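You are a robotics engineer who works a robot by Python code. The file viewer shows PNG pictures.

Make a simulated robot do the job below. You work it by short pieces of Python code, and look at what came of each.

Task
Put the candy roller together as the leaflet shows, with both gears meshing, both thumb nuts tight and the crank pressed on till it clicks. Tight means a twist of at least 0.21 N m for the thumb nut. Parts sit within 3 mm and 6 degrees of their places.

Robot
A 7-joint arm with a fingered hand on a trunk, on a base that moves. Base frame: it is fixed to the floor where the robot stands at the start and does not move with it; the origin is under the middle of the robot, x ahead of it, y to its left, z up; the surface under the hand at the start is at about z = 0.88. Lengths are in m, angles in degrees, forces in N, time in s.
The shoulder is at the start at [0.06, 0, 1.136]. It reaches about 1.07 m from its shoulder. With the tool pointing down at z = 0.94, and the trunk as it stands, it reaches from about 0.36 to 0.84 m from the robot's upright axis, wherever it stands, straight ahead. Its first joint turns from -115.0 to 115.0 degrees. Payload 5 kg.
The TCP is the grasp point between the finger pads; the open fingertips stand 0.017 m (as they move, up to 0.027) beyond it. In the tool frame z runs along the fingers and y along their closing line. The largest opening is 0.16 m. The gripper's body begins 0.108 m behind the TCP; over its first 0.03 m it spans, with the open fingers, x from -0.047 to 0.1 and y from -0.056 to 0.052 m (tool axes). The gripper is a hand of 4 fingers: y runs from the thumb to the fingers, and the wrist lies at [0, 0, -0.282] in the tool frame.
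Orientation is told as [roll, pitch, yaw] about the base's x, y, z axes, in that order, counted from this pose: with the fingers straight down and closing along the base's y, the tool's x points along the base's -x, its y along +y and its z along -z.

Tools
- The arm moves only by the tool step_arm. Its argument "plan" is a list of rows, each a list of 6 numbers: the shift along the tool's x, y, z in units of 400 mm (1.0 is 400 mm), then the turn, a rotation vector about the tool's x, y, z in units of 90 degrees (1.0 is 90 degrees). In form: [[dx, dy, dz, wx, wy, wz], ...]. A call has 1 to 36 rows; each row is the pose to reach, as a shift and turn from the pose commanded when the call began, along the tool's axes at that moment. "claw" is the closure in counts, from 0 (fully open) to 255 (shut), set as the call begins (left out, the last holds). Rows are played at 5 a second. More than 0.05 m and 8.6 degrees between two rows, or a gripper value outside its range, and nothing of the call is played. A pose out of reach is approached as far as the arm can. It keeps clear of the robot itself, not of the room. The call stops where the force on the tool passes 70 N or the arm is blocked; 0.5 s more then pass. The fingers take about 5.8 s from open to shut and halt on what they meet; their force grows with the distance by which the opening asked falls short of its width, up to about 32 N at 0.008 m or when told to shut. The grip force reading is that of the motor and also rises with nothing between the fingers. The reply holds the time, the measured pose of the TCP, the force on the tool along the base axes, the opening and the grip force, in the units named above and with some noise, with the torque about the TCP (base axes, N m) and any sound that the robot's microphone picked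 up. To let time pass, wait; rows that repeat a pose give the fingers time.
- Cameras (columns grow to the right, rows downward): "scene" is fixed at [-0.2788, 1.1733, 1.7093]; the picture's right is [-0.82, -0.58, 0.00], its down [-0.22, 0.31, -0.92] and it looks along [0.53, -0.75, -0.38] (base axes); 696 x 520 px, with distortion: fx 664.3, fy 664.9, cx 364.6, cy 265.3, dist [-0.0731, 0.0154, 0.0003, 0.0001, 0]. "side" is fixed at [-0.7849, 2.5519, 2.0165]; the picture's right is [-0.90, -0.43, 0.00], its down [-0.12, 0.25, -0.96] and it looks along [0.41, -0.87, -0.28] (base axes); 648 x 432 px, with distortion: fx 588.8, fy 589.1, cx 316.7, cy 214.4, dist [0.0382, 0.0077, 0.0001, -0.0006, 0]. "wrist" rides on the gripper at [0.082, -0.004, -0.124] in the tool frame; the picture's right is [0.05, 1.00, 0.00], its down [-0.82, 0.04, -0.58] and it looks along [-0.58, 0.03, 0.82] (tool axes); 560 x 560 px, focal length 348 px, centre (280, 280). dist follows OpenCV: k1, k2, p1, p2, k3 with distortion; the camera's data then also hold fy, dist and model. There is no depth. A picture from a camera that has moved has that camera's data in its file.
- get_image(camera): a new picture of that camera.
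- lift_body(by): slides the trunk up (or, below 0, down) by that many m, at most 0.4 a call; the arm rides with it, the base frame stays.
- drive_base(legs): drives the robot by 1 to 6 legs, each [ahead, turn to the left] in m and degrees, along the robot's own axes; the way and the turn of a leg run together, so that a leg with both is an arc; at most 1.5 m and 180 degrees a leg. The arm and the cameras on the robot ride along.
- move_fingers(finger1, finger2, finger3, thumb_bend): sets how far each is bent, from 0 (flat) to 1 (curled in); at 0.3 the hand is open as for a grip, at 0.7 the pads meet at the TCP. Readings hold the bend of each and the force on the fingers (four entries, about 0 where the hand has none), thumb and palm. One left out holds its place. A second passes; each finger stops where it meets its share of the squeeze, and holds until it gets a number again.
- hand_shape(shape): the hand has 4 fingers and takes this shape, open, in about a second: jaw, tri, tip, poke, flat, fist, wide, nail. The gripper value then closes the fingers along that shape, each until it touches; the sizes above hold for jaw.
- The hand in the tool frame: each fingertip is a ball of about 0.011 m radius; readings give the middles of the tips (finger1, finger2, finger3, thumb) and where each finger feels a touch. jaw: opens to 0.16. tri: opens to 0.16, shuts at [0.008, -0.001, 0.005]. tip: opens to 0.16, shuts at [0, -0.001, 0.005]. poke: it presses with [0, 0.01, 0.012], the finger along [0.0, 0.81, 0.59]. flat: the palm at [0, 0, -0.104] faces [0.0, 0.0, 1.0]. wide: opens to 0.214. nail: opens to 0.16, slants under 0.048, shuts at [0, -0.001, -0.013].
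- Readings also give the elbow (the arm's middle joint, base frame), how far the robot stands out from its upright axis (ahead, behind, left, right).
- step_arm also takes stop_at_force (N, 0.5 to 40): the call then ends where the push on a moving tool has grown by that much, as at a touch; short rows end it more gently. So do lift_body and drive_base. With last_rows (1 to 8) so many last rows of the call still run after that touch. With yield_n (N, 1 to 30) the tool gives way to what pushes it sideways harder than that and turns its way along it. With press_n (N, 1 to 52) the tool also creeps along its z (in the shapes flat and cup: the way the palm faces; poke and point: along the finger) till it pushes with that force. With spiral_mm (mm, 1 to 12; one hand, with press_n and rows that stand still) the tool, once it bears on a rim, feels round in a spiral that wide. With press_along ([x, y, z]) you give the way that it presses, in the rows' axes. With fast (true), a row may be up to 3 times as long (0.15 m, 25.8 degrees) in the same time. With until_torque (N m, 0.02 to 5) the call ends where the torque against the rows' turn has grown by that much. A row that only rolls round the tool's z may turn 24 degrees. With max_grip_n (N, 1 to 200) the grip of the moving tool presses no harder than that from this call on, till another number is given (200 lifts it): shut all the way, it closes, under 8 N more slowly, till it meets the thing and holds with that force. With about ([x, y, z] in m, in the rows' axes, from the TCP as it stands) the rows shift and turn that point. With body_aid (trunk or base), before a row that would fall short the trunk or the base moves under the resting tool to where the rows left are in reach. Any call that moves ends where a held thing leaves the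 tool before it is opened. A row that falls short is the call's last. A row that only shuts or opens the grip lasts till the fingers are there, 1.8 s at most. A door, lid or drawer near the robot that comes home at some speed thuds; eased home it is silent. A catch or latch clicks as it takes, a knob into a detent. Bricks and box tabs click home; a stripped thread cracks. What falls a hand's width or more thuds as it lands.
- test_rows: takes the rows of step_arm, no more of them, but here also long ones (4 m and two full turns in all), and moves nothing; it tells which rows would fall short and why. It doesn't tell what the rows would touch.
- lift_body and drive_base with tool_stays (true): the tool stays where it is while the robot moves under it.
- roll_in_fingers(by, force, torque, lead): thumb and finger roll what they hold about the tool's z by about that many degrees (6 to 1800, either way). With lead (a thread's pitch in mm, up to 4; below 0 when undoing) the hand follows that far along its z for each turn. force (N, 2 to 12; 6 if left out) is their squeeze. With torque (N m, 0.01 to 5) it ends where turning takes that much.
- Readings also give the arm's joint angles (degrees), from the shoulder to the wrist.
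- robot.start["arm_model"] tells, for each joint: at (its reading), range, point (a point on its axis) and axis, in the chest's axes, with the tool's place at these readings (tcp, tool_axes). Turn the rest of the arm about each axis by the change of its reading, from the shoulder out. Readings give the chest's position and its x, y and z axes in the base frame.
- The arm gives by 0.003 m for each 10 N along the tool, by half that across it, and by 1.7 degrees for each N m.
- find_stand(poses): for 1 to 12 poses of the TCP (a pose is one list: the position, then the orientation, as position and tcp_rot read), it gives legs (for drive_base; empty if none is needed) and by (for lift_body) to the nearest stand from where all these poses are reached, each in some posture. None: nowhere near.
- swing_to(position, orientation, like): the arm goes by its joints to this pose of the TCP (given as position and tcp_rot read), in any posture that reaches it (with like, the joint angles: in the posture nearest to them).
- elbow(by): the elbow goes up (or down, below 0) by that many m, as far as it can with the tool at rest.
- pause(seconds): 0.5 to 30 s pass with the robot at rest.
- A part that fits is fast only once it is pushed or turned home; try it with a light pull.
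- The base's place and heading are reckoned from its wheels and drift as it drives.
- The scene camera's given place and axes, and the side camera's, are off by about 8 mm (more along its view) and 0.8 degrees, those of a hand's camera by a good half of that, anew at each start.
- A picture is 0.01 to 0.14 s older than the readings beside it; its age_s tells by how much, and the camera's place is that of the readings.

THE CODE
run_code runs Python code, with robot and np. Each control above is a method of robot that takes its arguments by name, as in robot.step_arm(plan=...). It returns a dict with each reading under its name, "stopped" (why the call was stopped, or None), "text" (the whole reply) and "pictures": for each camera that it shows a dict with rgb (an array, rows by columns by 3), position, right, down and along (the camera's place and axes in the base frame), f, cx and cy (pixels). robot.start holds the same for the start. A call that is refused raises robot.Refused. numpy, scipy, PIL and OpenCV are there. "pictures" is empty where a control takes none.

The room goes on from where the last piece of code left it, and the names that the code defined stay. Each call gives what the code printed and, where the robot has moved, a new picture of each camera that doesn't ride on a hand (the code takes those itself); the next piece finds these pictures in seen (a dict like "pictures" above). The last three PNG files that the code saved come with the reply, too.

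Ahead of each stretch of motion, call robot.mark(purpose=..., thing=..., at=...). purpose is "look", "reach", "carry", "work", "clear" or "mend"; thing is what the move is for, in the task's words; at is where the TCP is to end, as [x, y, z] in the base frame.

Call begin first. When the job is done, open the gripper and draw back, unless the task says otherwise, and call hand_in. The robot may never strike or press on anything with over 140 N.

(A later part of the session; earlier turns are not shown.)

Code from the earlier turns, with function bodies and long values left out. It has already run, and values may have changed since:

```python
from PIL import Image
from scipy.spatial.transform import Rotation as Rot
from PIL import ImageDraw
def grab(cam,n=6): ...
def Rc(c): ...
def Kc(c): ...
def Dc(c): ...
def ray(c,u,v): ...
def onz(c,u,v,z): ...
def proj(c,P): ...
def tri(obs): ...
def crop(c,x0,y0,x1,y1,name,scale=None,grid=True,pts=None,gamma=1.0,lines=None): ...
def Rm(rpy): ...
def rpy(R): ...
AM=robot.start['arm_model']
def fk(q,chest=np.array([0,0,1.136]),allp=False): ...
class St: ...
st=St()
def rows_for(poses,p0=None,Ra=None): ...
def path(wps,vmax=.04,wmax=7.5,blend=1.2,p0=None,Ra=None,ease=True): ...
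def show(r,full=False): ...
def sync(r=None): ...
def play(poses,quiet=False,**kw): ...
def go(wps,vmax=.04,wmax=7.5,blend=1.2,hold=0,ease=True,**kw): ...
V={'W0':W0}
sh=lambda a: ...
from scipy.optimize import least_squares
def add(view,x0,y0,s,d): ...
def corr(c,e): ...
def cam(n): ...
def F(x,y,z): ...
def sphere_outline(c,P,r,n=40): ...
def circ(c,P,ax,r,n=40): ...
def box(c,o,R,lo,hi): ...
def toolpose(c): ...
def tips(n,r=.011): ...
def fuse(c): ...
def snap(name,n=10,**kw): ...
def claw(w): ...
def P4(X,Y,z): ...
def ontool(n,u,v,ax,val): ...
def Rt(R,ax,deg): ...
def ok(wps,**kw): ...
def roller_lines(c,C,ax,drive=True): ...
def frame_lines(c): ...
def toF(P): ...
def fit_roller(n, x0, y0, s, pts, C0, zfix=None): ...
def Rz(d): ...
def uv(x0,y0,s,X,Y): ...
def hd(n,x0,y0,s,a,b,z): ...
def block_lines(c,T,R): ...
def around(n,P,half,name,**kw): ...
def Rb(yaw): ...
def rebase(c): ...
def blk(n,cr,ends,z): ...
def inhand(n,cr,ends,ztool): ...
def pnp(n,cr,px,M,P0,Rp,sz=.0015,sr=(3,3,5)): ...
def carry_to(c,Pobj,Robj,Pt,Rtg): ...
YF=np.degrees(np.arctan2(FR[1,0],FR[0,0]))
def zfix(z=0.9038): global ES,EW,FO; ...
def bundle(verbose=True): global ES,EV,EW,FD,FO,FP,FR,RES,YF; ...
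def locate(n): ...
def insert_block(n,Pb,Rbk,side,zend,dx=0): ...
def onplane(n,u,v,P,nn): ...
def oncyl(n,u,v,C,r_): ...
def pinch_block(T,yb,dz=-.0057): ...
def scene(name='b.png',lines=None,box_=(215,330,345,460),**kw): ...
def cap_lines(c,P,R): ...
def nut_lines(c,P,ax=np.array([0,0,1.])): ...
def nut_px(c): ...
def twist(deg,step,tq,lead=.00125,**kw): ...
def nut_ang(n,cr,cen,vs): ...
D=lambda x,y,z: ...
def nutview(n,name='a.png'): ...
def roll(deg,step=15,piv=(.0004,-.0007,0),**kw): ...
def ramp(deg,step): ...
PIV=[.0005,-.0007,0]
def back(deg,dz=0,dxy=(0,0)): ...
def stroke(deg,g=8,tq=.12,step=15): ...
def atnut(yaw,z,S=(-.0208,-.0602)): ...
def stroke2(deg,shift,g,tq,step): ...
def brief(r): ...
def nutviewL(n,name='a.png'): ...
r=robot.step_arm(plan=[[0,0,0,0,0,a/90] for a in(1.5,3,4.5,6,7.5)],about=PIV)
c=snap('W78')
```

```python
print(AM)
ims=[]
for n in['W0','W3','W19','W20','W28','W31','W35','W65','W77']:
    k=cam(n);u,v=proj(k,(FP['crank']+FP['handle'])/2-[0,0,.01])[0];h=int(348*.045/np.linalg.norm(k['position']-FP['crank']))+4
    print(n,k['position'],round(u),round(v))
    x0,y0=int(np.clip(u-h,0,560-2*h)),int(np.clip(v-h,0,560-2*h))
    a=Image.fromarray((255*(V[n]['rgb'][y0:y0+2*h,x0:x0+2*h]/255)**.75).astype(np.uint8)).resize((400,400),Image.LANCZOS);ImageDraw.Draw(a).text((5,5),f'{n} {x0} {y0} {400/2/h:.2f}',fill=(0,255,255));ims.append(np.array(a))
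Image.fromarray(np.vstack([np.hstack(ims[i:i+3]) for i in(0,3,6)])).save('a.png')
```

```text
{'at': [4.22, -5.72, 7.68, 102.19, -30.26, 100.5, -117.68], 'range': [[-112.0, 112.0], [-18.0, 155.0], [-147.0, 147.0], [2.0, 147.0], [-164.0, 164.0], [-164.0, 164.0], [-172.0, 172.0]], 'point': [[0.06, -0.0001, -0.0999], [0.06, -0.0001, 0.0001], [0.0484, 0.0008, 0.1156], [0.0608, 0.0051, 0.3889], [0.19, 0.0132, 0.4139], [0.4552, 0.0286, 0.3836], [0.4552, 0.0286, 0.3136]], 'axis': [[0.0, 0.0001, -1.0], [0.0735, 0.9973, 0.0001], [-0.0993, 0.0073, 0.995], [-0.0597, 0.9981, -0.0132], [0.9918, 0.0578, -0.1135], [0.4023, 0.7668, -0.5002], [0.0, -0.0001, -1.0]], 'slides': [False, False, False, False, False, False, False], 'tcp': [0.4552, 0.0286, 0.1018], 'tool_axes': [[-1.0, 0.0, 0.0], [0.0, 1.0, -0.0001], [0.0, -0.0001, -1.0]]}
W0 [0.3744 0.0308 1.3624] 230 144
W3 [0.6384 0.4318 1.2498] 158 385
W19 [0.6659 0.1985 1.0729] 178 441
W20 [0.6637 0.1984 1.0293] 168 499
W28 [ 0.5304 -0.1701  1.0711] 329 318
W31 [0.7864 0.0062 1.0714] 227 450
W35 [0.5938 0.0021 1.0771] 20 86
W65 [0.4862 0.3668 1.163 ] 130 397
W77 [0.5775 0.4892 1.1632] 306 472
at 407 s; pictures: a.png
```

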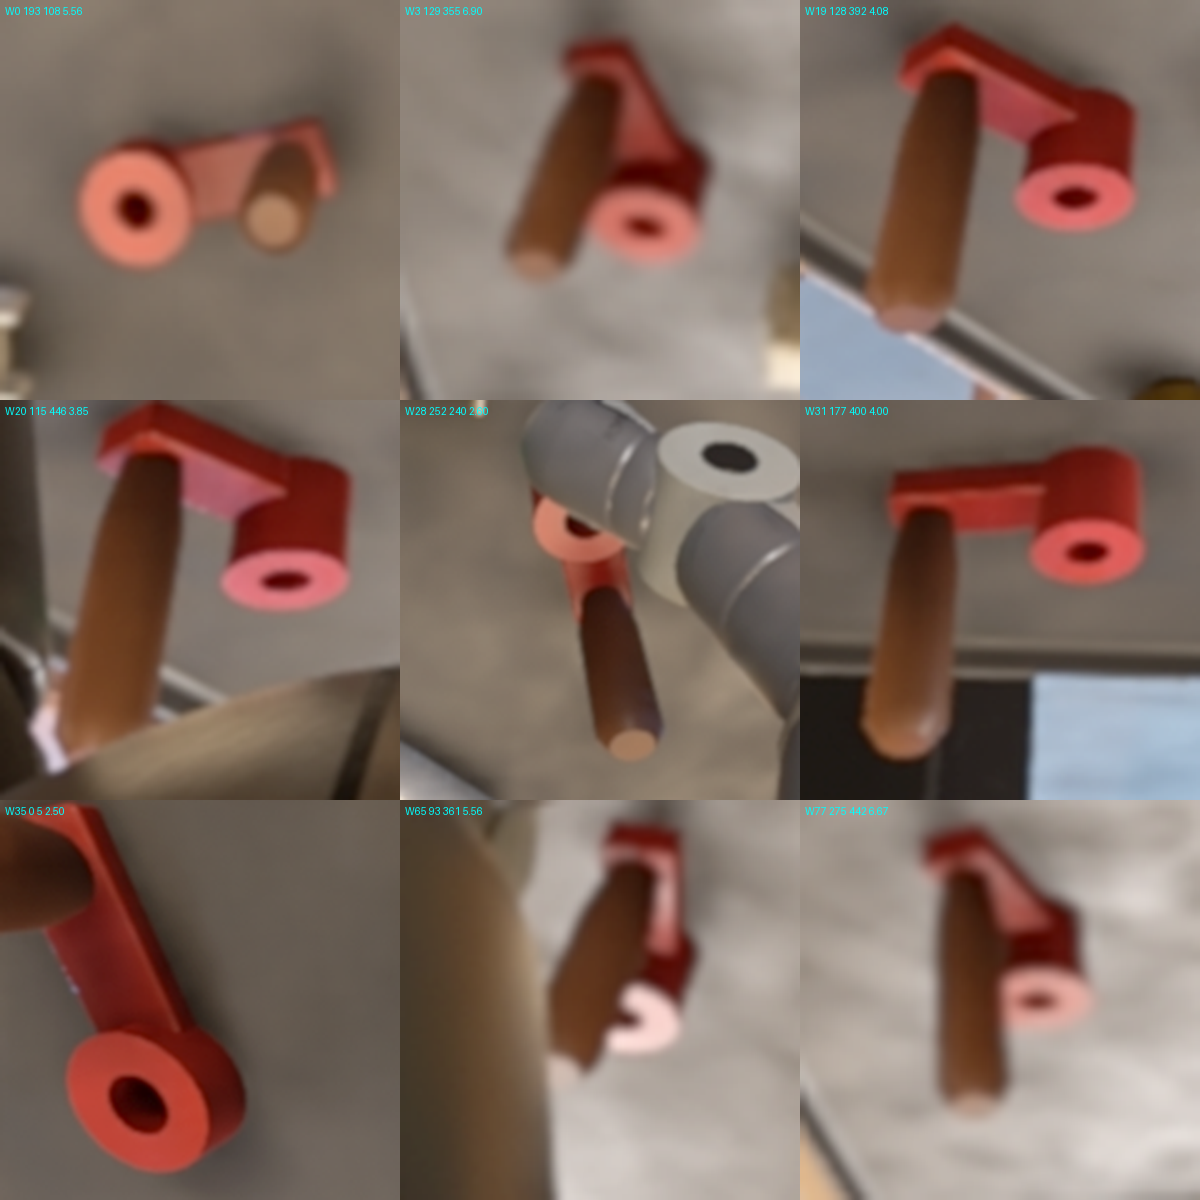

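```python
def crank_lines(c,P,R,rh=.0122,hh=.020):
    ez=R[:,2];H=P+R[:,0]*.036
    return [circ(c,P,ez,rh),circ(c,P+ez*hh,ez,rh),circ(c,P+ez*hh,ez,.0047),circ(c,H+ez*.0565,ez,.0053),circ(c,H+ez*.007,ez,.0065)]+box(c,P,R,(.01,-.008,0),(.044,.008,.007))
ex=FP['handle']-FP['crank'];ex[2]=0;ex/=np.linalg.norm(ex);RK=np.c_[ex,np.cross([0,0,1],ex),[0,0,1]];PK=FP['crank']-[0,0,.020]
around('W35',PK+[0,.01,.01],100,'a.png',lines=crank_lines(cam('W35'),PK,RK));around('W31',PK+[0,.015,.025],60,'b.png',lines=crank_lines(cam('W31'),PK,RK))
th=np.radians(24);tz=np.array([np.sin(th),0,-np.cos(th)]);tx=np.array([-np.cos(th),0,-np.sin(th)]);GK=np.c_[tx,np.cross(tz,tx),tz]
gK=np.array([0,0,.0145])-tz*.005   # TCP in crank frame
RKend=Rz(YF)@np.c_[[0,0,-1],[1,0,0],[0,-1,0]];print(np.linalg.det(RKend));PKend=F(-.0005,-.075,.041)
CH=np.array([0,0,1.14])
def ik(p,R,q0,w=None,ey=None):
    lo,hi=np.array(AM['range']).T
    def f(q):
        P,Rq,pts=fk(q,CH,True);e=np.r_[(P-p)*1000,Rot.from_matrix(R.T@Rq).as_rotvec(degrees=True)*3,(q-q0)*.003]
        return e if ey is None else np.r_[e,(pts[3][1]-ey)*30]
    s=least_squares(f,np.clip(q0,lo+1,hi-1),bounds=(lo,hi));return s.x,np.abs(s.fun[:6]).max()
for nm,p,R in[('pre',PK+RK@(gK-tz*.08),RK@GK),('grasp',PK+RK@gK,RK@GK),('end',PKend+RKend@gK,RKend@GK)]:
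    print(nm,p,rpy(R))
    for ey in(-.1,0,.1,.2):
        q,e=ik(p,R,np.array([0,25,-30,110,10,60,120 if nm!='end' else 0.]),ey=ey);pts=fk(q,CH,True)[2];print('  ',q.round(0),round(e,2),'elbow',pts[3].round(2),'wrist',pts[5].round(2))
```

```text
a.png crop 0 0 6
b.png crop 170 384 10
1.0000000000000002
pre [ 0.5056 -0.0776  0.975 ] [ -0.     -24.     104.4516]
   [ 32.  25.  13. 109.  -4.  72. 116.] 0.0 elbow [ 0.23 -0.1   1.47] wrist [ 0.53 -0.19  1.23]
   [ -6.  29. -34. 109.  13.  82.  96.] 0.0 elbow [ 0.28 -0.    1.46] wrist [ 0.53 -0.19  1.23]
   [-28.  44. -66. 109.  23. 100.  74.] 0.0 elbow [0.33 0.1  1.41] wrist [ 0.53 -0.19  1.23]
   [-34.  79. -95. 109.  14. 153.  27.] 0.02 elbow [0.39 0.18 1.22] wrist [ 0.53 -0.19  1.23]
grasp [ 0.4975 -0.0461  0.902 ] [ -0.     -24.     104.4516]
   [ 27.  31.  10. 114.   3.  59. 118.] 0.0 elbow [ 0.27 -0.1   1.45] wrist [ 0.53 -0.16  1.16]
   [ -4.  33. -27. 114.  21.  69.  97.] 0.0 elbow [ 0.3  -0.    1.44] wrist [ 0.53 -0.16  1.16]
   [-26.  46. -57. 114.  33.  87.  78.] 0.0 elbow [0.34 0.1  1.39] wrist [ 0.53 -0.16  1.16]
   [-38.  73. -82. 114.  35. 125.  49.] 0.0 elbow [0.38 0.2  1.25] wrist [ 0.53 -0.16  1.16]
end [0.5373 0.2582 0.9353] [  0.      66.     -87.5538]
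   [ 22.  47.  26. 113.  47.  63. -76.] 0.0 elbow [ 0.35 -0.1   1.38] wrist [0.55 0.   1.05]
   [  0.  43.   0. 113.  54.  82. -88.] 0.0 elbow [ 0.35 -0.    1.39] wrist [0.55 0.   1.05]
   [-22.  47. -26. 113.  57. 102. -98.] 0.0 elbow [0.35 0.1  1.38] wrist [0.55 0.   1.05]
   [ -40.   58.  -49.  113.   55.  129. -111.] 0.0 elbow [0.34 0.2  1.32] wrist [0.55 0.   1.05]
at 407 s; pictures: a.png, b.png
```

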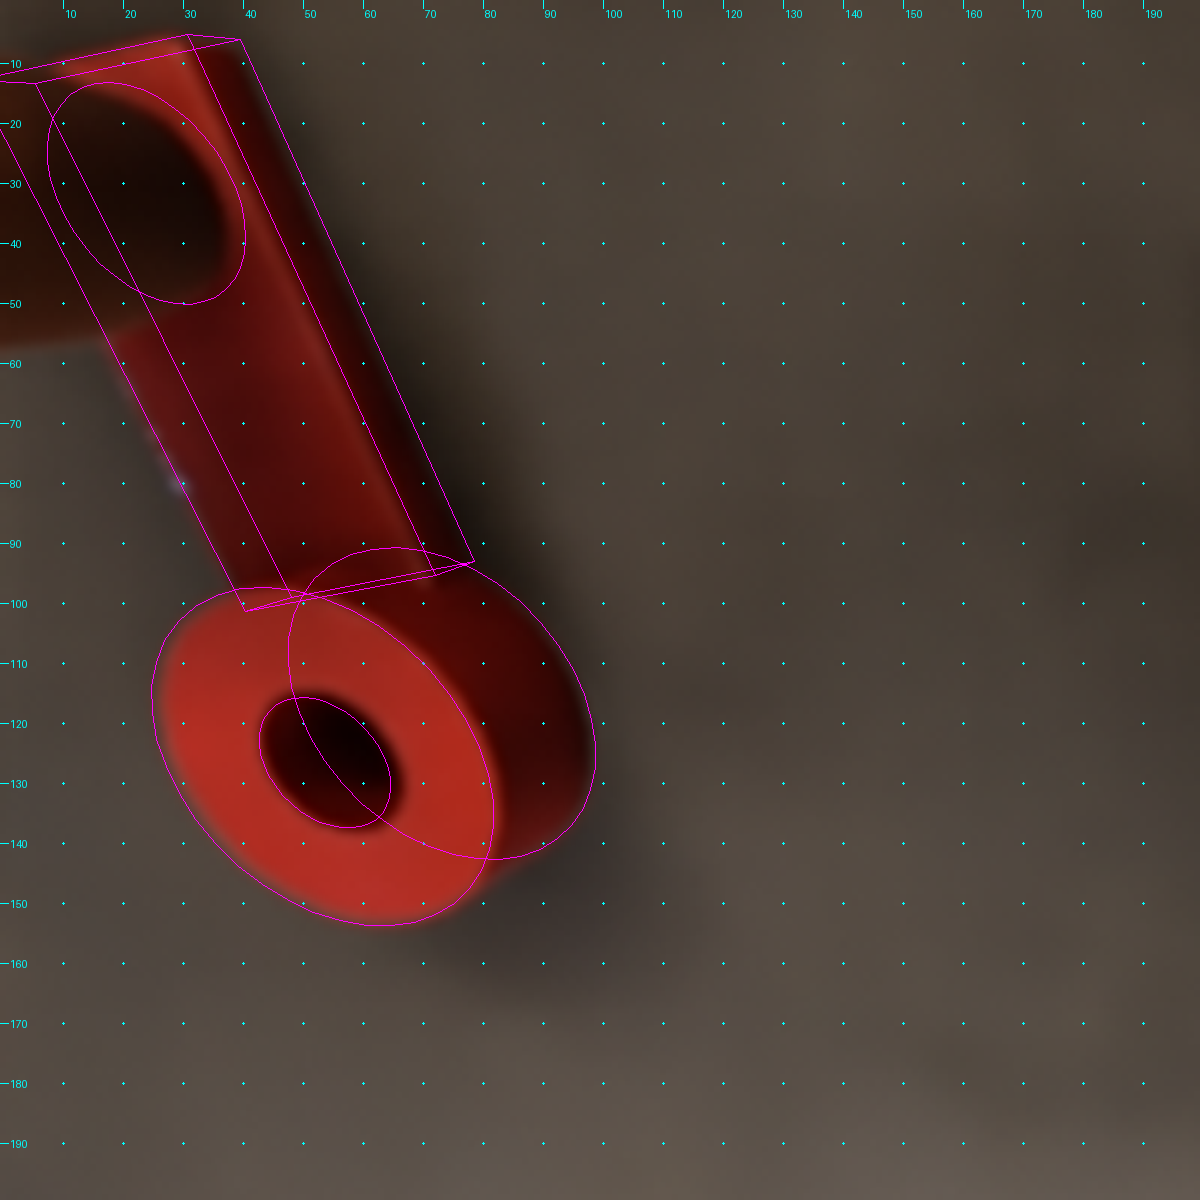

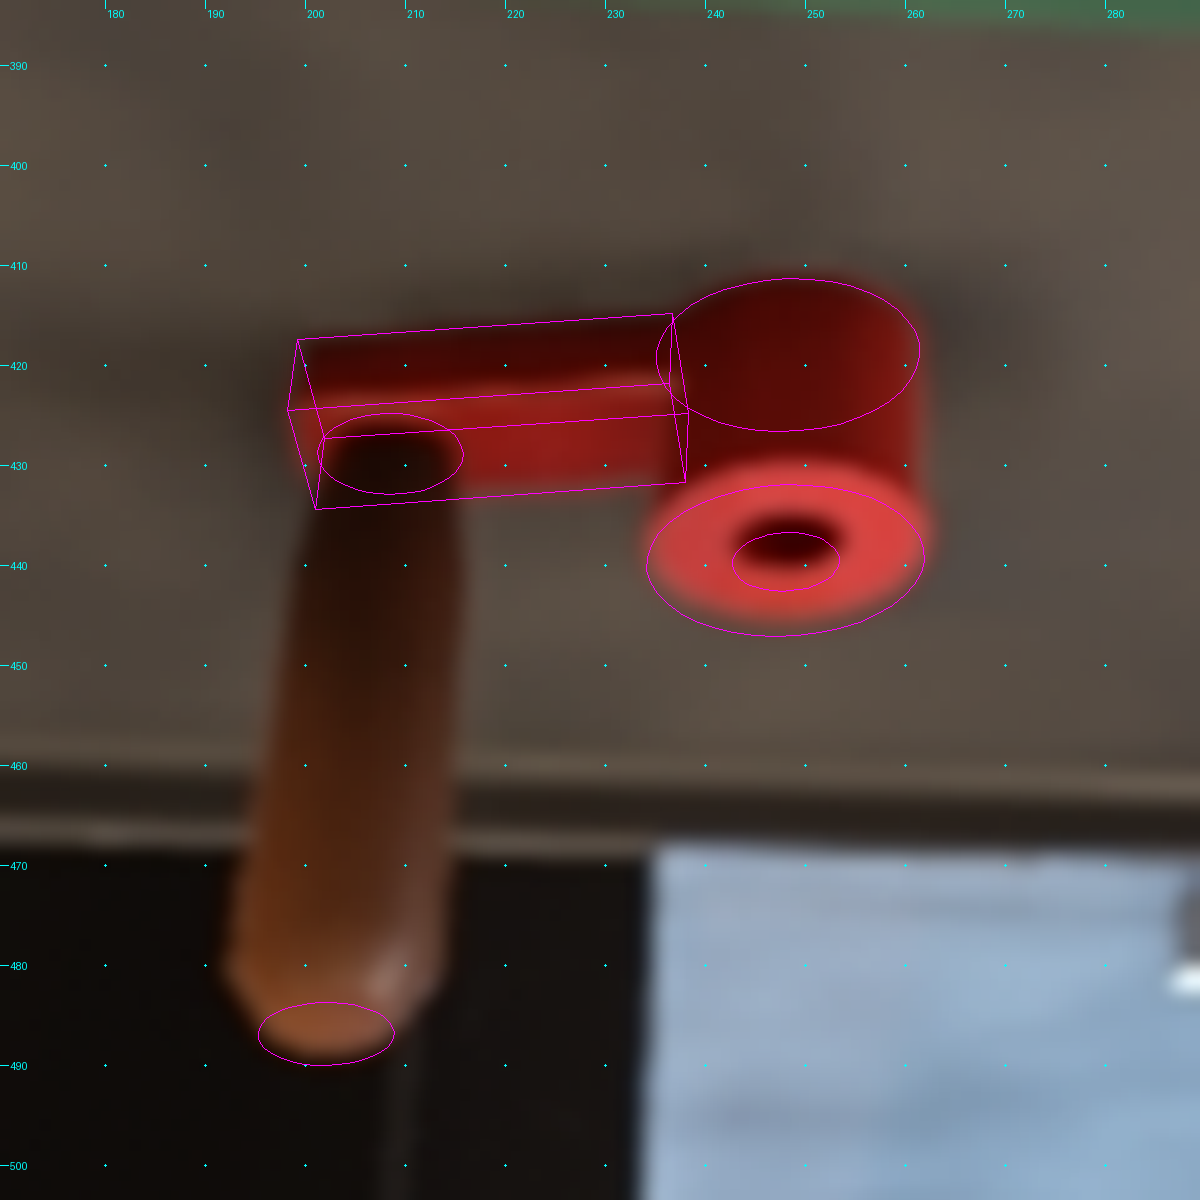

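```python
rebase(V['W78']);qn=np.array(st.r['joint angles'])
pl=st.p+[0,-.008,.06];Rl=Rm([0,0,-125]);q1,_=ik(pl,Rl,qn)
RG=RK@GK;PG=PK+RK@gK;PPRE=PG+RK@np.array([-.018,0,.06])
for ey in(-.08,0):
    q2,_=ik(PPRE,RG,np.array([0,25,-30,110,10,60,110.]),ey=ey);print(q1.round(),q2.round())
    for t in np.linspace(0,1,11):
        P,R,pts=fk(q1+(q2-q1)*t,CH,True);print(round(t,1),P.round(3),rpy(R).round(),'idle',(P+R@[.03,.125,-.015]).round(2),(P+R@[-.03,.125,-.015]).round(2),'cam',(P+R@[.1,0,-.13]).round(2),'el',pts[3].round(2))
```

```text
[  -1.   61.   85.   71. -101.  117.   68.] [ 24.  25.   5. 111.   1.  70. 114.]
0.0 [0.553 0.405 1.099] [  -0.    0. -125.] idle [0.67 0.36 1.11] [0.64 0.31 1.11] cam [0.61 0.49 1.23] el [0.4  0.04 1.32]
0.1 [0.548 0.368 1.069] [  -0.   -5. -130.] idle [0.66 0.31 1.08] [0.62 0.27 1.09] cam [0.62 0.45 1.19] el [0.39 0.03 1.34]
0.2 [0.543 0.326 1.04 ] [  -1.   -9. -137.] idle [0.65 0.26 1.05] [0.61 0.22 1.06] cam [0.63 0.41 1.15] el [0.38 0.01 1.36]
0.3 [0.536 0.28  1.014] [  -1.  -14. -146.] idle [0.63 0.19 1.02] [0.58 0.16 1.03] cam [0.64 0.35 1.12] el [ 0.37 -0.    1.37]
0.4 [0.529 0.231 0.993] [  -1.  -18. -157.] idle [0.61 0.13 1.  ] [0.56 0.11 1.01] cam [0.65 0.28 1.09] el [ 0.36 -0.02  1.39]
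0.5 [0.522 0.183 0.976] [  -1.  -21. -170.] idle [0.58 0.07 0.98] [0.52 0.06 1.  ] cam [0.66 0.21 1.06] el [ 0.34 -0.03  1.4 ]
0.6 [0.514 0.135 0.965] [  0. -23. 175.] idle [0.54 0.01 0.97] [0.48 0.01 0.99] cam [0.66 0.12 1.04] el [ 0.33 -0.04  1.42]
0.7 [0.509 0.088 0.958] [  1. -25. 159.] idle [ 0.5  -0.04  0.96] [ 0.45 -0.02  0.99] cam [0.65 0.04 1.03] el [ 0.31 -0.06  1.43]
0.8 [0.505 0.041 0.955] [  2. -25. 141.] idle [ 0.46 -0.08  0.96] [ 0.41 -0.04  0.98] cam [ 0.62 -0.05  1.03] el [ 0.29 -0.07  1.45]
0.9 [ 0.504 -0.009  0.957] [  1. -25. 123.] idle [ 0.42 -0.11  0.96] [ 0.39 -0.06  0.99] cam [ 0.59 -0.13  1.03] el [ 0.27 -0.07  1.46]
1.0 [ 0.502 -0.064  0.962] [ -0. -24. 104.] idle [ 0.39 -0.13  0.96] [ 0.38 -0.07  0.99] cam [ 0.54 -0.2   1.04] el [ 0.24 -0.08  1.47]
[  -1.   61.   85.   71. -101.  117.   68.] [ -6.  28. -31. 111.  14.  78.  98.]
0.0 [0.553 0.405 1.099] [  -0.    0. -125.] idle [0.67 0.36 1.11] [0.64 0.31 1.11] cam [0.61 0.49 1.23] el [0.4  0.04 1.32]
0.1 [0.532 0.373 1.047] [  -0.   -8. -128.] idle [0.65 0.32 1.06] [0.61 0.27 1.07] cam [0.6  0.47 1.16] el [0.39 0.05 1.34]
0.2 [0.514 0.331 1.002] [  -1.  -16. -134.] idle [0.63 0.27 1.01] [0.59 0.23 1.02] cam [0.61 0.43 1.1 ] el [0.38 0.05 1.35]
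0.3 [0.498 0.281 0.968] [  -0.  -23. -142.] idle [0.6  0.2  0.97] [0.56 0.17 0.99] cam [0.61 0.37 1.05] el [0.38 0.04 1.36]
0.4 [0.485 0.23  0.945] [   1.  -29. -154.] idle [0.57 0.13 0.95] [0.52 0.11 0.98] cam [0.62 0.3  1.01] el [0.37 0.04 1.38]
0.5 [0.475 0.18  0.931] [   4.  -32. -169.] idle [0.54 0.07 0.93] [0.49 0.06 0.97] cam [0.62 0.22 0.99] el [0.36 0.03 1.39]
0.6 [0.469 0.134 0.924] [  7. -33. 175.] idle [0.5  0.01 0.93] [0.45 0.01 0.97] cam [0.62 0.13 0.98] el [0.34 0.03 1.41]
0.7 [0.47  0.089 0.925] [  8. -32. 157.] idle [ 0.46 -0.04  0.94] [ 0.42 -0.02  0.97] cam [0.62 0.05 0.98] el [0.33 0.02 1.42]
0.8 [0.477 0.044 0.931] [  8. -30. 139.] idle [ 0.43 -0.08  0.94] [ 0.39 -0.04  0.97] cam [ 0.6  -0.04  0.99] el [0.31 0.01 1.44]
0.9 [ 0.489 -0.006  0.943] [  5. -27. 122.] idle [ 0.4  -0.1   0.95] [ 0.38 -0.06  0.98] cam [ 0.58 -0.12  1.01] el [0.29 0.01 1.45]
1.0 [ 0.502 -0.064  0.962] [  0. -24. 104.] idle [ 0.39 -0.13  0.96] [ 0.38 -0.07  0.99] cam [ 0.54 -0.2   1.04] el [ 0.27 -0.    1.46]
at 407 s; pictures: none, as the robot has not moved
```

```python
robot.mark(purpose='reach',thing='crank',at=PG.tolist())
wps=[(st.p+[0,0,.03],[0,0,-113]),([.548,.37,1.095],[0,-2,-135]),([.51,.07,1.06],[0,-18,-228])]
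ps=[(st.p,Rt(st.R,'z',-1.5))]*2+path(wps,vmax=.02,wmax=8.2)
t=robot.test_rows(plan=rows_for(ps))['text'].split('\n')[0];print(t,len(ps))
if t.startswith('every'):
    r=play(ps,claw=claw(.036),quiet=True);brief(r);print(r['joint angles'],r['elbow'])
    c=snap('W79')
```

```text
every row is in reach 23
None 411.6 [-0.0408 -0.2799  0.1683] [0.1, -17.8, 131.1] F [0.7, 0.0, 0.5] T [0.0, -0.01, -0.01] 0.0355 [0.0, 0.0, 0.0, 0.0, 0.1, 0.1] None {}
[55.1, 75.4, 105.1, 105.4, -94.1, 118.1, 155.4] [0.3071, -0.2839, 1.248]
fused [0.5047 0.0704 1.0606] [  0.1135 -17.7736 131.136 ] cmd [0.51 0.07 1.06] [  0. -18. 132.]
at 412 s; pictures: scene, side, w.png
```

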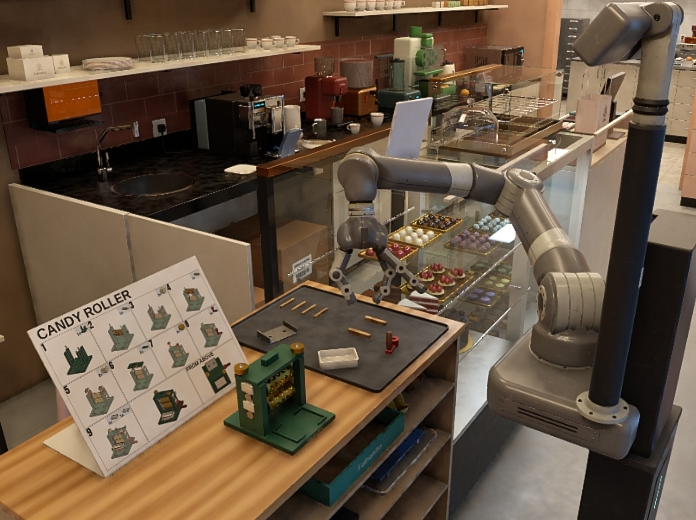

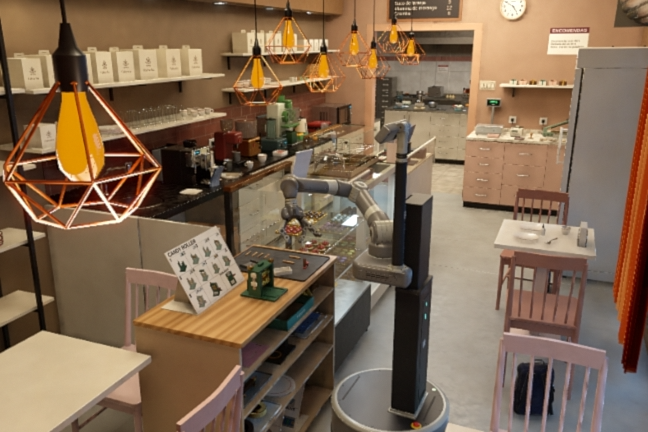

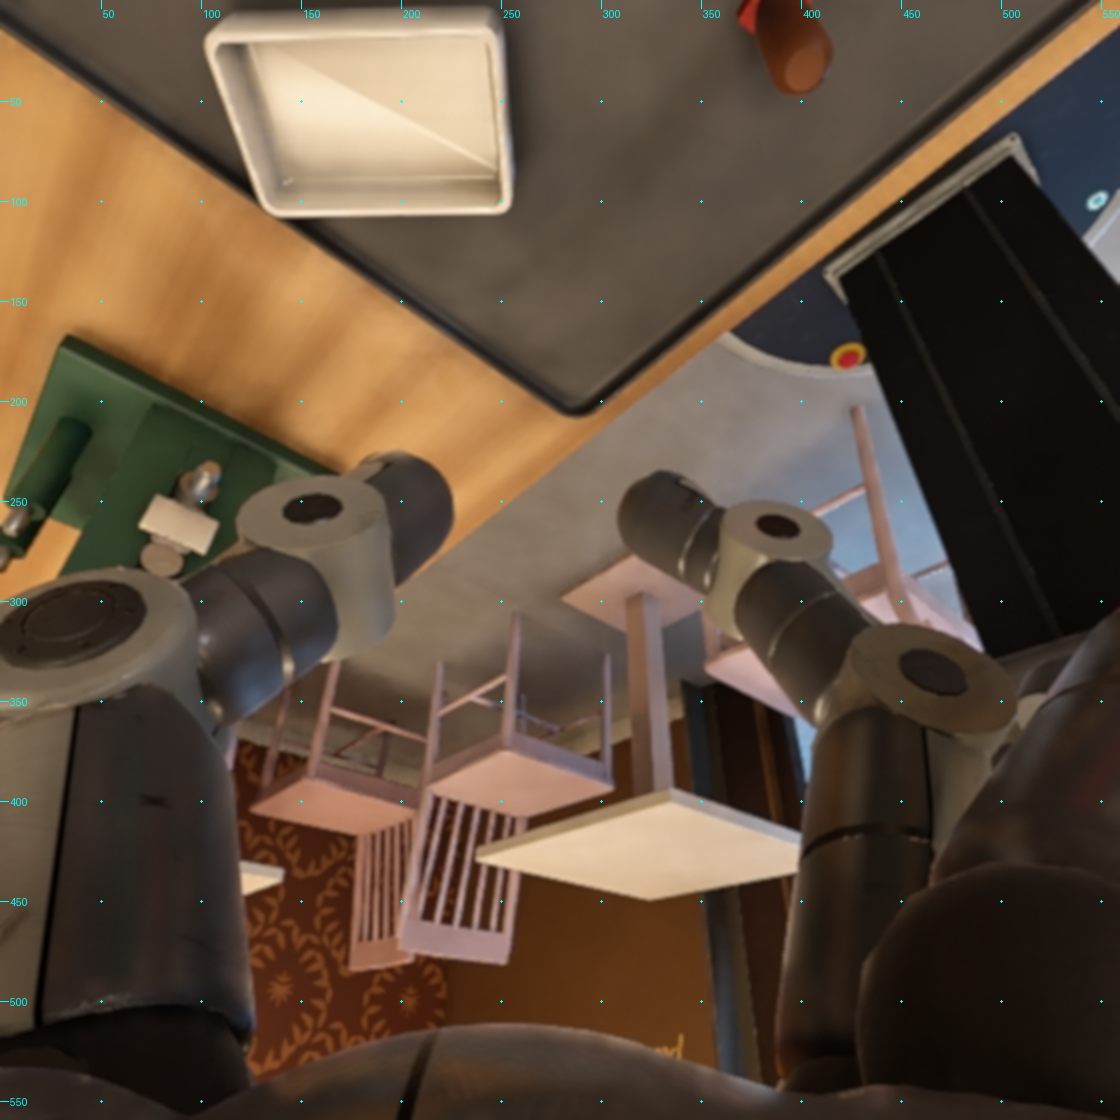

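```python
q1=np.array(st.r['joint angles'])
for up in(.06,.10):
  PPRE=PG+RK@np.array([-.015,0,up])
  for ey in(-.12,):
    q2,_=ik(PPRE,RG,np.array([0,25,-30,110,10,60,110.]),ey=ey);print(q1.round(),q2.round())
    for t in np.linspace(0,1,11):
        P,R,pts=fk(q1+(q2-q1)*t,CH,True);print(round(t,1),P.round(3),rpy(R).round(),'idle',(P+R@[.03,.125,-.015]).round(2),'cam',(P+R@[.1,0,-.13]).round(2),'el',pts[3].round(2),'wr',pts[5].round(2))
```

```text
[ 55.  75. 105. 105. -94. 118. 155.] [ 40.  27.  24. 111.  -7.  68. 122.]
0.0 [0.505 0.07  1.061] [  0. -18. 131.] idle [ 0.43 -0.04  1.07] cam [ 0.59 -0.03  1.15] el [ 0.3  -0.28  1.25] wr [0.56 0.01 1.33]
0.1 [0.483 0.08  1.032] [  5. -21. 134.] idle [ 0.42 -0.03  1.05] cam [ 0.59 -0.01  1.12] el [ 0.31 -0.27  1.27] wr [0.57 0.03 1.29]
0.2 [0.463 0.083 1.007] [  9. -24. 135.] idle [ 0.41 -0.03  1.03] cam [ 0.58 -0.    1.08] el [ 0.31 -0.25  1.3 ] wr [0.57 0.04 1.26]
0.3 [0.447 0.082 0.986] [ 12. -27. 135.] idle [ 0.39 -0.03  1.01] cam [ 0.57 -0.    1.05] el [ 0.31 -0.24  1.32] wr [0.58 0.03 1.23]
0.4 [0.435 0.075 0.969] [ 15. -30. 132.] idle [ 0.38 -0.04  0.99] cam [ 0.56 -0.01  1.03] el [ 0.3  -0.22  1.35] wr [0.58 0.02 1.21]
0.5 [0.43  0.066 0.956] [ 16. -32. 128.] idle [ 0.37 -0.05  0.98] cam [ 0.55 -0.03  1.01] el [ 0.3  -0.21  1.37] wr [0.58 0.   1.19]
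0.6 [0.432 0.052 0.947] [ 16. -32. 123.] idle [ 0.36 -0.05  0.97] cam [ 0.55 -0.05  1.  ] el [ 0.29 -0.19  1.39] wr [ 0.58 -0.03  1.18]
0.7 [0.441 0.034 0.942] [ 14. -32. 119.] idle [ 0.36 -0.07  0.96] cam [ 0.54 -0.08  1.  ] el [ 0.28 -0.17  1.41] wr [ 0.57 -0.06  1.17]
0.8 [0.456 0.01  0.942] [ 11. -30. 114.] idle [ 0.36 -0.08  0.96] cam [ 0.54 -0.12  1.  ] el [ 0.26 -0.15  1.43] wr [ 0.56 -0.1   1.18]
0.9 [ 0.477 -0.022  0.948] [  6. -27. 109.] idle [ 0.37 -0.1   0.96] cam [ 0.54 -0.16  1.02] el [ 0.25 -0.14  1.45] wr [ 0.55 -0.13  1.2 ]
1.0 [ 0.501 -0.061  0.962] [ -0. -24. 104.] idle [ 0.39 -0.12  0.96] cam [ 0.54 -0.2   1.04] el [ 0.23 -0.12  1.47] wr [ 0.53 -0.17  1.22]
[ 55.  75. 105. 105. -94. 118. 155.] [ 45.  24.  30. 110. -11.  73. 124.]
0.0 [0.505 0.07  1.061] [  0. -18. 131.] idle [ 0.43 -0.04  1.07] cam [ 0.59 -0.03  1.15] el [ 0.3  -0.28  1.25] wr [0.56 0.01 1.33]
0.1 [0.485 0.076 1.037] [  5. -20. 134.] idle [ 0.42 -0.04  1.05] cam [ 0.59 -0.02  1.12] el [ 0.3  -0.27  1.28] wr [0.57 0.02 1.3 ]
0.2 [0.467 0.076 1.017] [  9. -23. 134.] idle [ 0.41 -0.04  1.04] cam [ 0.58 -0.01  1.1 ] el [ 0.3  -0.26  1.3 ] wr [0.57 0.03 1.27]
0.3 [0.453 0.072 1.001] [ 12. -26. 133.] idle [ 0.4  -0.04  1.02] cam [ 0.57 -0.02  1.07] el [ 0.3  -0.24  1.33] wr [0.58 0.03 1.25]
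0.4 [0.443 0.065 0.988] [ 14. -28. 131.] idle [ 0.38 -0.05  1.01] cam [ 0.56 -0.03  1.05] el [ 0.29 -0.23  1.35] wr [0.58 0.01 1.23]
0.5 [0.438 0.054 0.979] [ 16. -30. 127.] idle [ 0.38 -0.06  1.01] cam [ 0.56 -0.04  1.04] el [ 0.28 -0.21  1.38] wr [ 0.58 -0.01  1.22]
0.6 [0.44  0.041 0.974] [ 16. -30. 122.] idle [ 0.37 -0.06  1.  ] cam [ 0.55 -0.07  1.03] el [ 0.27 -0.19  1.4 ] wr [ 0.58 -0.03  1.21]
0.7 [0.448 0.023 0.973] [ 14. -30. 118.] idle [ 0.37 -0.07  1.  ] cam [ 0.55 -0.09  1.03] el [ 0.26 -0.18  1.42] wr [ 0.57 -0.07  1.21]
0.8 [0.462 0.001 0.976] [ 11. -29. 113.] idle [ 0.37 -0.09  1.  ] cam [ 0.54 -0.13  1.04] el [ 0.24 -0.16  1.44] wr [ 0.56 -0.1   1.22]
0.9 [ 0.48  -0.026  0.985] [  6. -27. 109.] idle [ 0.38 -0.1   1.  ] cam [ 0.54 -0.16  1.06] el [ 0.23 -0.14  1.46] wr [ 0.55 -0.14  1.24]
1.0 [ 0.501 -0.061  1.002] [  0. -24. 104.] idle [ 0.39 -0.12  1.  ] cam [ 0.54 -0.2   1.08] el [ 0.21 -0.12  1.48] wr [ 0.53 -0.17  1.26]
at 412 s; pictures: none, as the robot has not moved
```

```python
robot.mark(purpose='reach',thing='crank',at=PG.tolist())
r=robot.elbow(by=.24);sync(r);brief(r);print(r['joint angles'],r['elbow'])
PPRE=PG+RK@np.array([-.008,0,.035])
wps=[(PG+RK@np.array([-.008,0,.085]),RG),(PPRE,RG)]
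if r['elbow'][2]>1.42 and ok(wps,vmax=.022):
    r=go(wps,vmax=.022,quiet=True);brief(r);print(r['joint angles'],r['elbow'])
    c=snap('W80');cr=around('W80',PK+[0,.01,.02],100,'a.png',lines=crank_lines(cam('W80'),PK,RK,hh=.019),gamma=.7)
```

```text
None 414.5 [-0.0409 -0.2803  0.1683] [0.1, -17.8, 131.2] F [0.2, 0.9, 0.4] T [0.01, 0.02, 0.0] 0.0355 [0.0, 0.0, 0.0, 0.0, 0.0, 0.0] None {}
[44.1, 24.9, 55.3, 105.4, -29.1, 82.4, 127.8] [0.2149, -0.1031, 1.4823]
every row is in reach
None 416.9 [-0.0514 -0.4045  0.0444] [0.1, -24.1, 104.7] F [-0.3, 0.2, 0.0] T [-0.02, -0.01, -0.01] 0.0355 [0.0, 0.0, 0.0, 0.1, 0.0, 0.1] None {}
[55.0, 34.7, 43.8, 112.3, -19.8, 62.7, 136.1] [0.2221, -0.1857, 1.4409]
fused [ 0.4996 -0.0538  0.9365] [  0.1175 -24.1098 104.6705] cmd [ 0.4995 -0.0538  0.937 ] [  0.     -24.     104.4516]
a.png crop 164 131 6
at 417 s; pictures: scene, side, w.png, a.png
```

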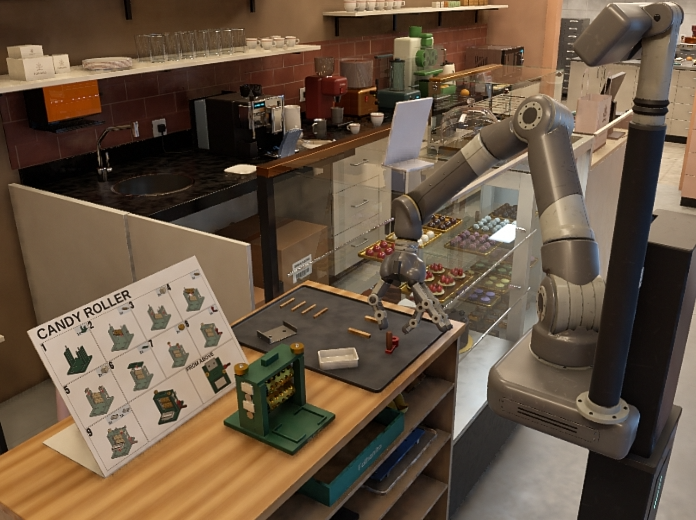

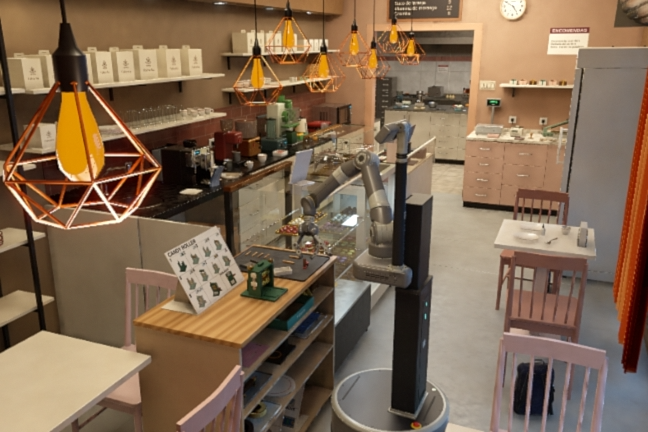

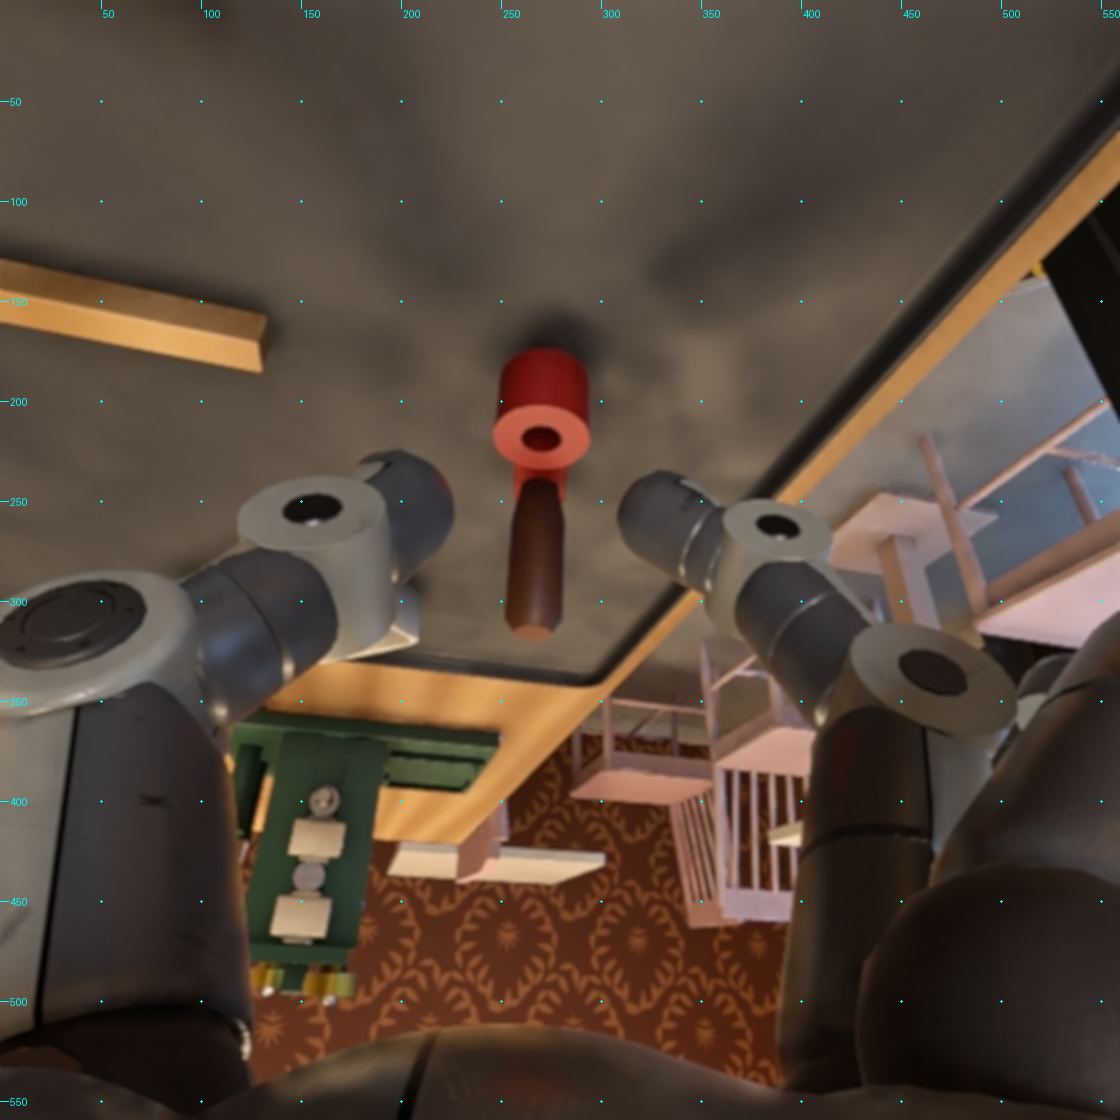

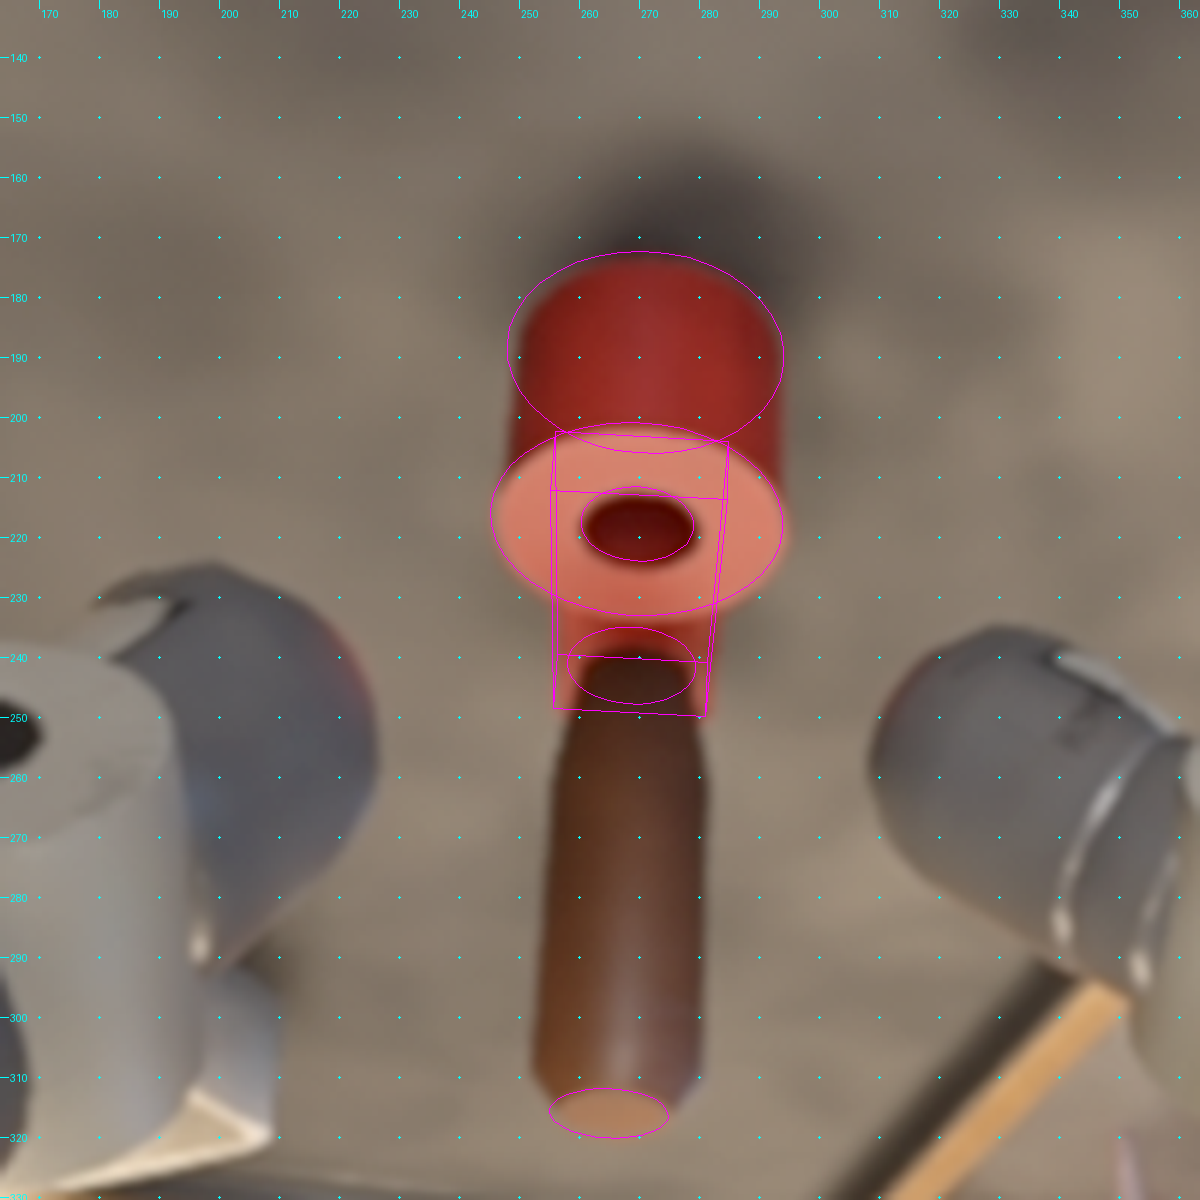

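```python
crop(V['W80'],110,350,210,510,'b.png',scale=7,gamma=.7)
k=cam('W80');Ph=onz(k,*uv(*cr,640,529),PK[2]+.019);print(Ph-PK)
PK=np.r_[Ph[:2],PK[2]];PG=PK+RK@gK+RG[:,1]*.0007
rebase(V['W80'])
r=go([(PG+[0,0,.008],RG),(PG-[0,0,.001],RG)],vmax=.0045,stop_at_force=2,claw=claw(.031),quiet=True);brief(r)
c=snap('W81');cr=around('W81',PK+[0,.01,.02],100,'a.png',lines=crank_lines(cam('W81'),PK,RK,hh=.019),gamma=.7)
print([RK.T@(c['tp']+c['tR']@np.array(t)-PK) for t in r['fingertips']])
```

```text
[-0.0004  0.0004  0.019 ]
stopped in row 10: the force on the tool changed by as much as was asked; the commanded pose now lies on the row's line, as far along as the tool got 419.5 [-0.053  -0.3964  0.0122] [-0.1, -24.0, 104.1] F [0.8, -0.4, 1.1] T [0.01, -0.04, -0.02] 0.0312 [0.1, 0.1, 0.1, 0.0, 1.1, 0.2] [None, None, None, [0.0089, -0.0312, 0.019]] {}
fused [ 0.4977 -0.046   0.9044] [ -0.0777 -24.0199 104.1907] cmd [ 0.4977 -0.0461  0.9044] [ -0.1 -24.  104.1]
a.png crop 162 176 6
[array([-0.0345,  0.1229,  0.0206]), array([-0.0005,  0.0259,  0.016 ]), array([0.0191, 0.125 , 0.0477]), array([-0.001 , -0.029 ,  0.0173])]
at 420 s; pictures: scene, side, b.png, w.png, a.png
```

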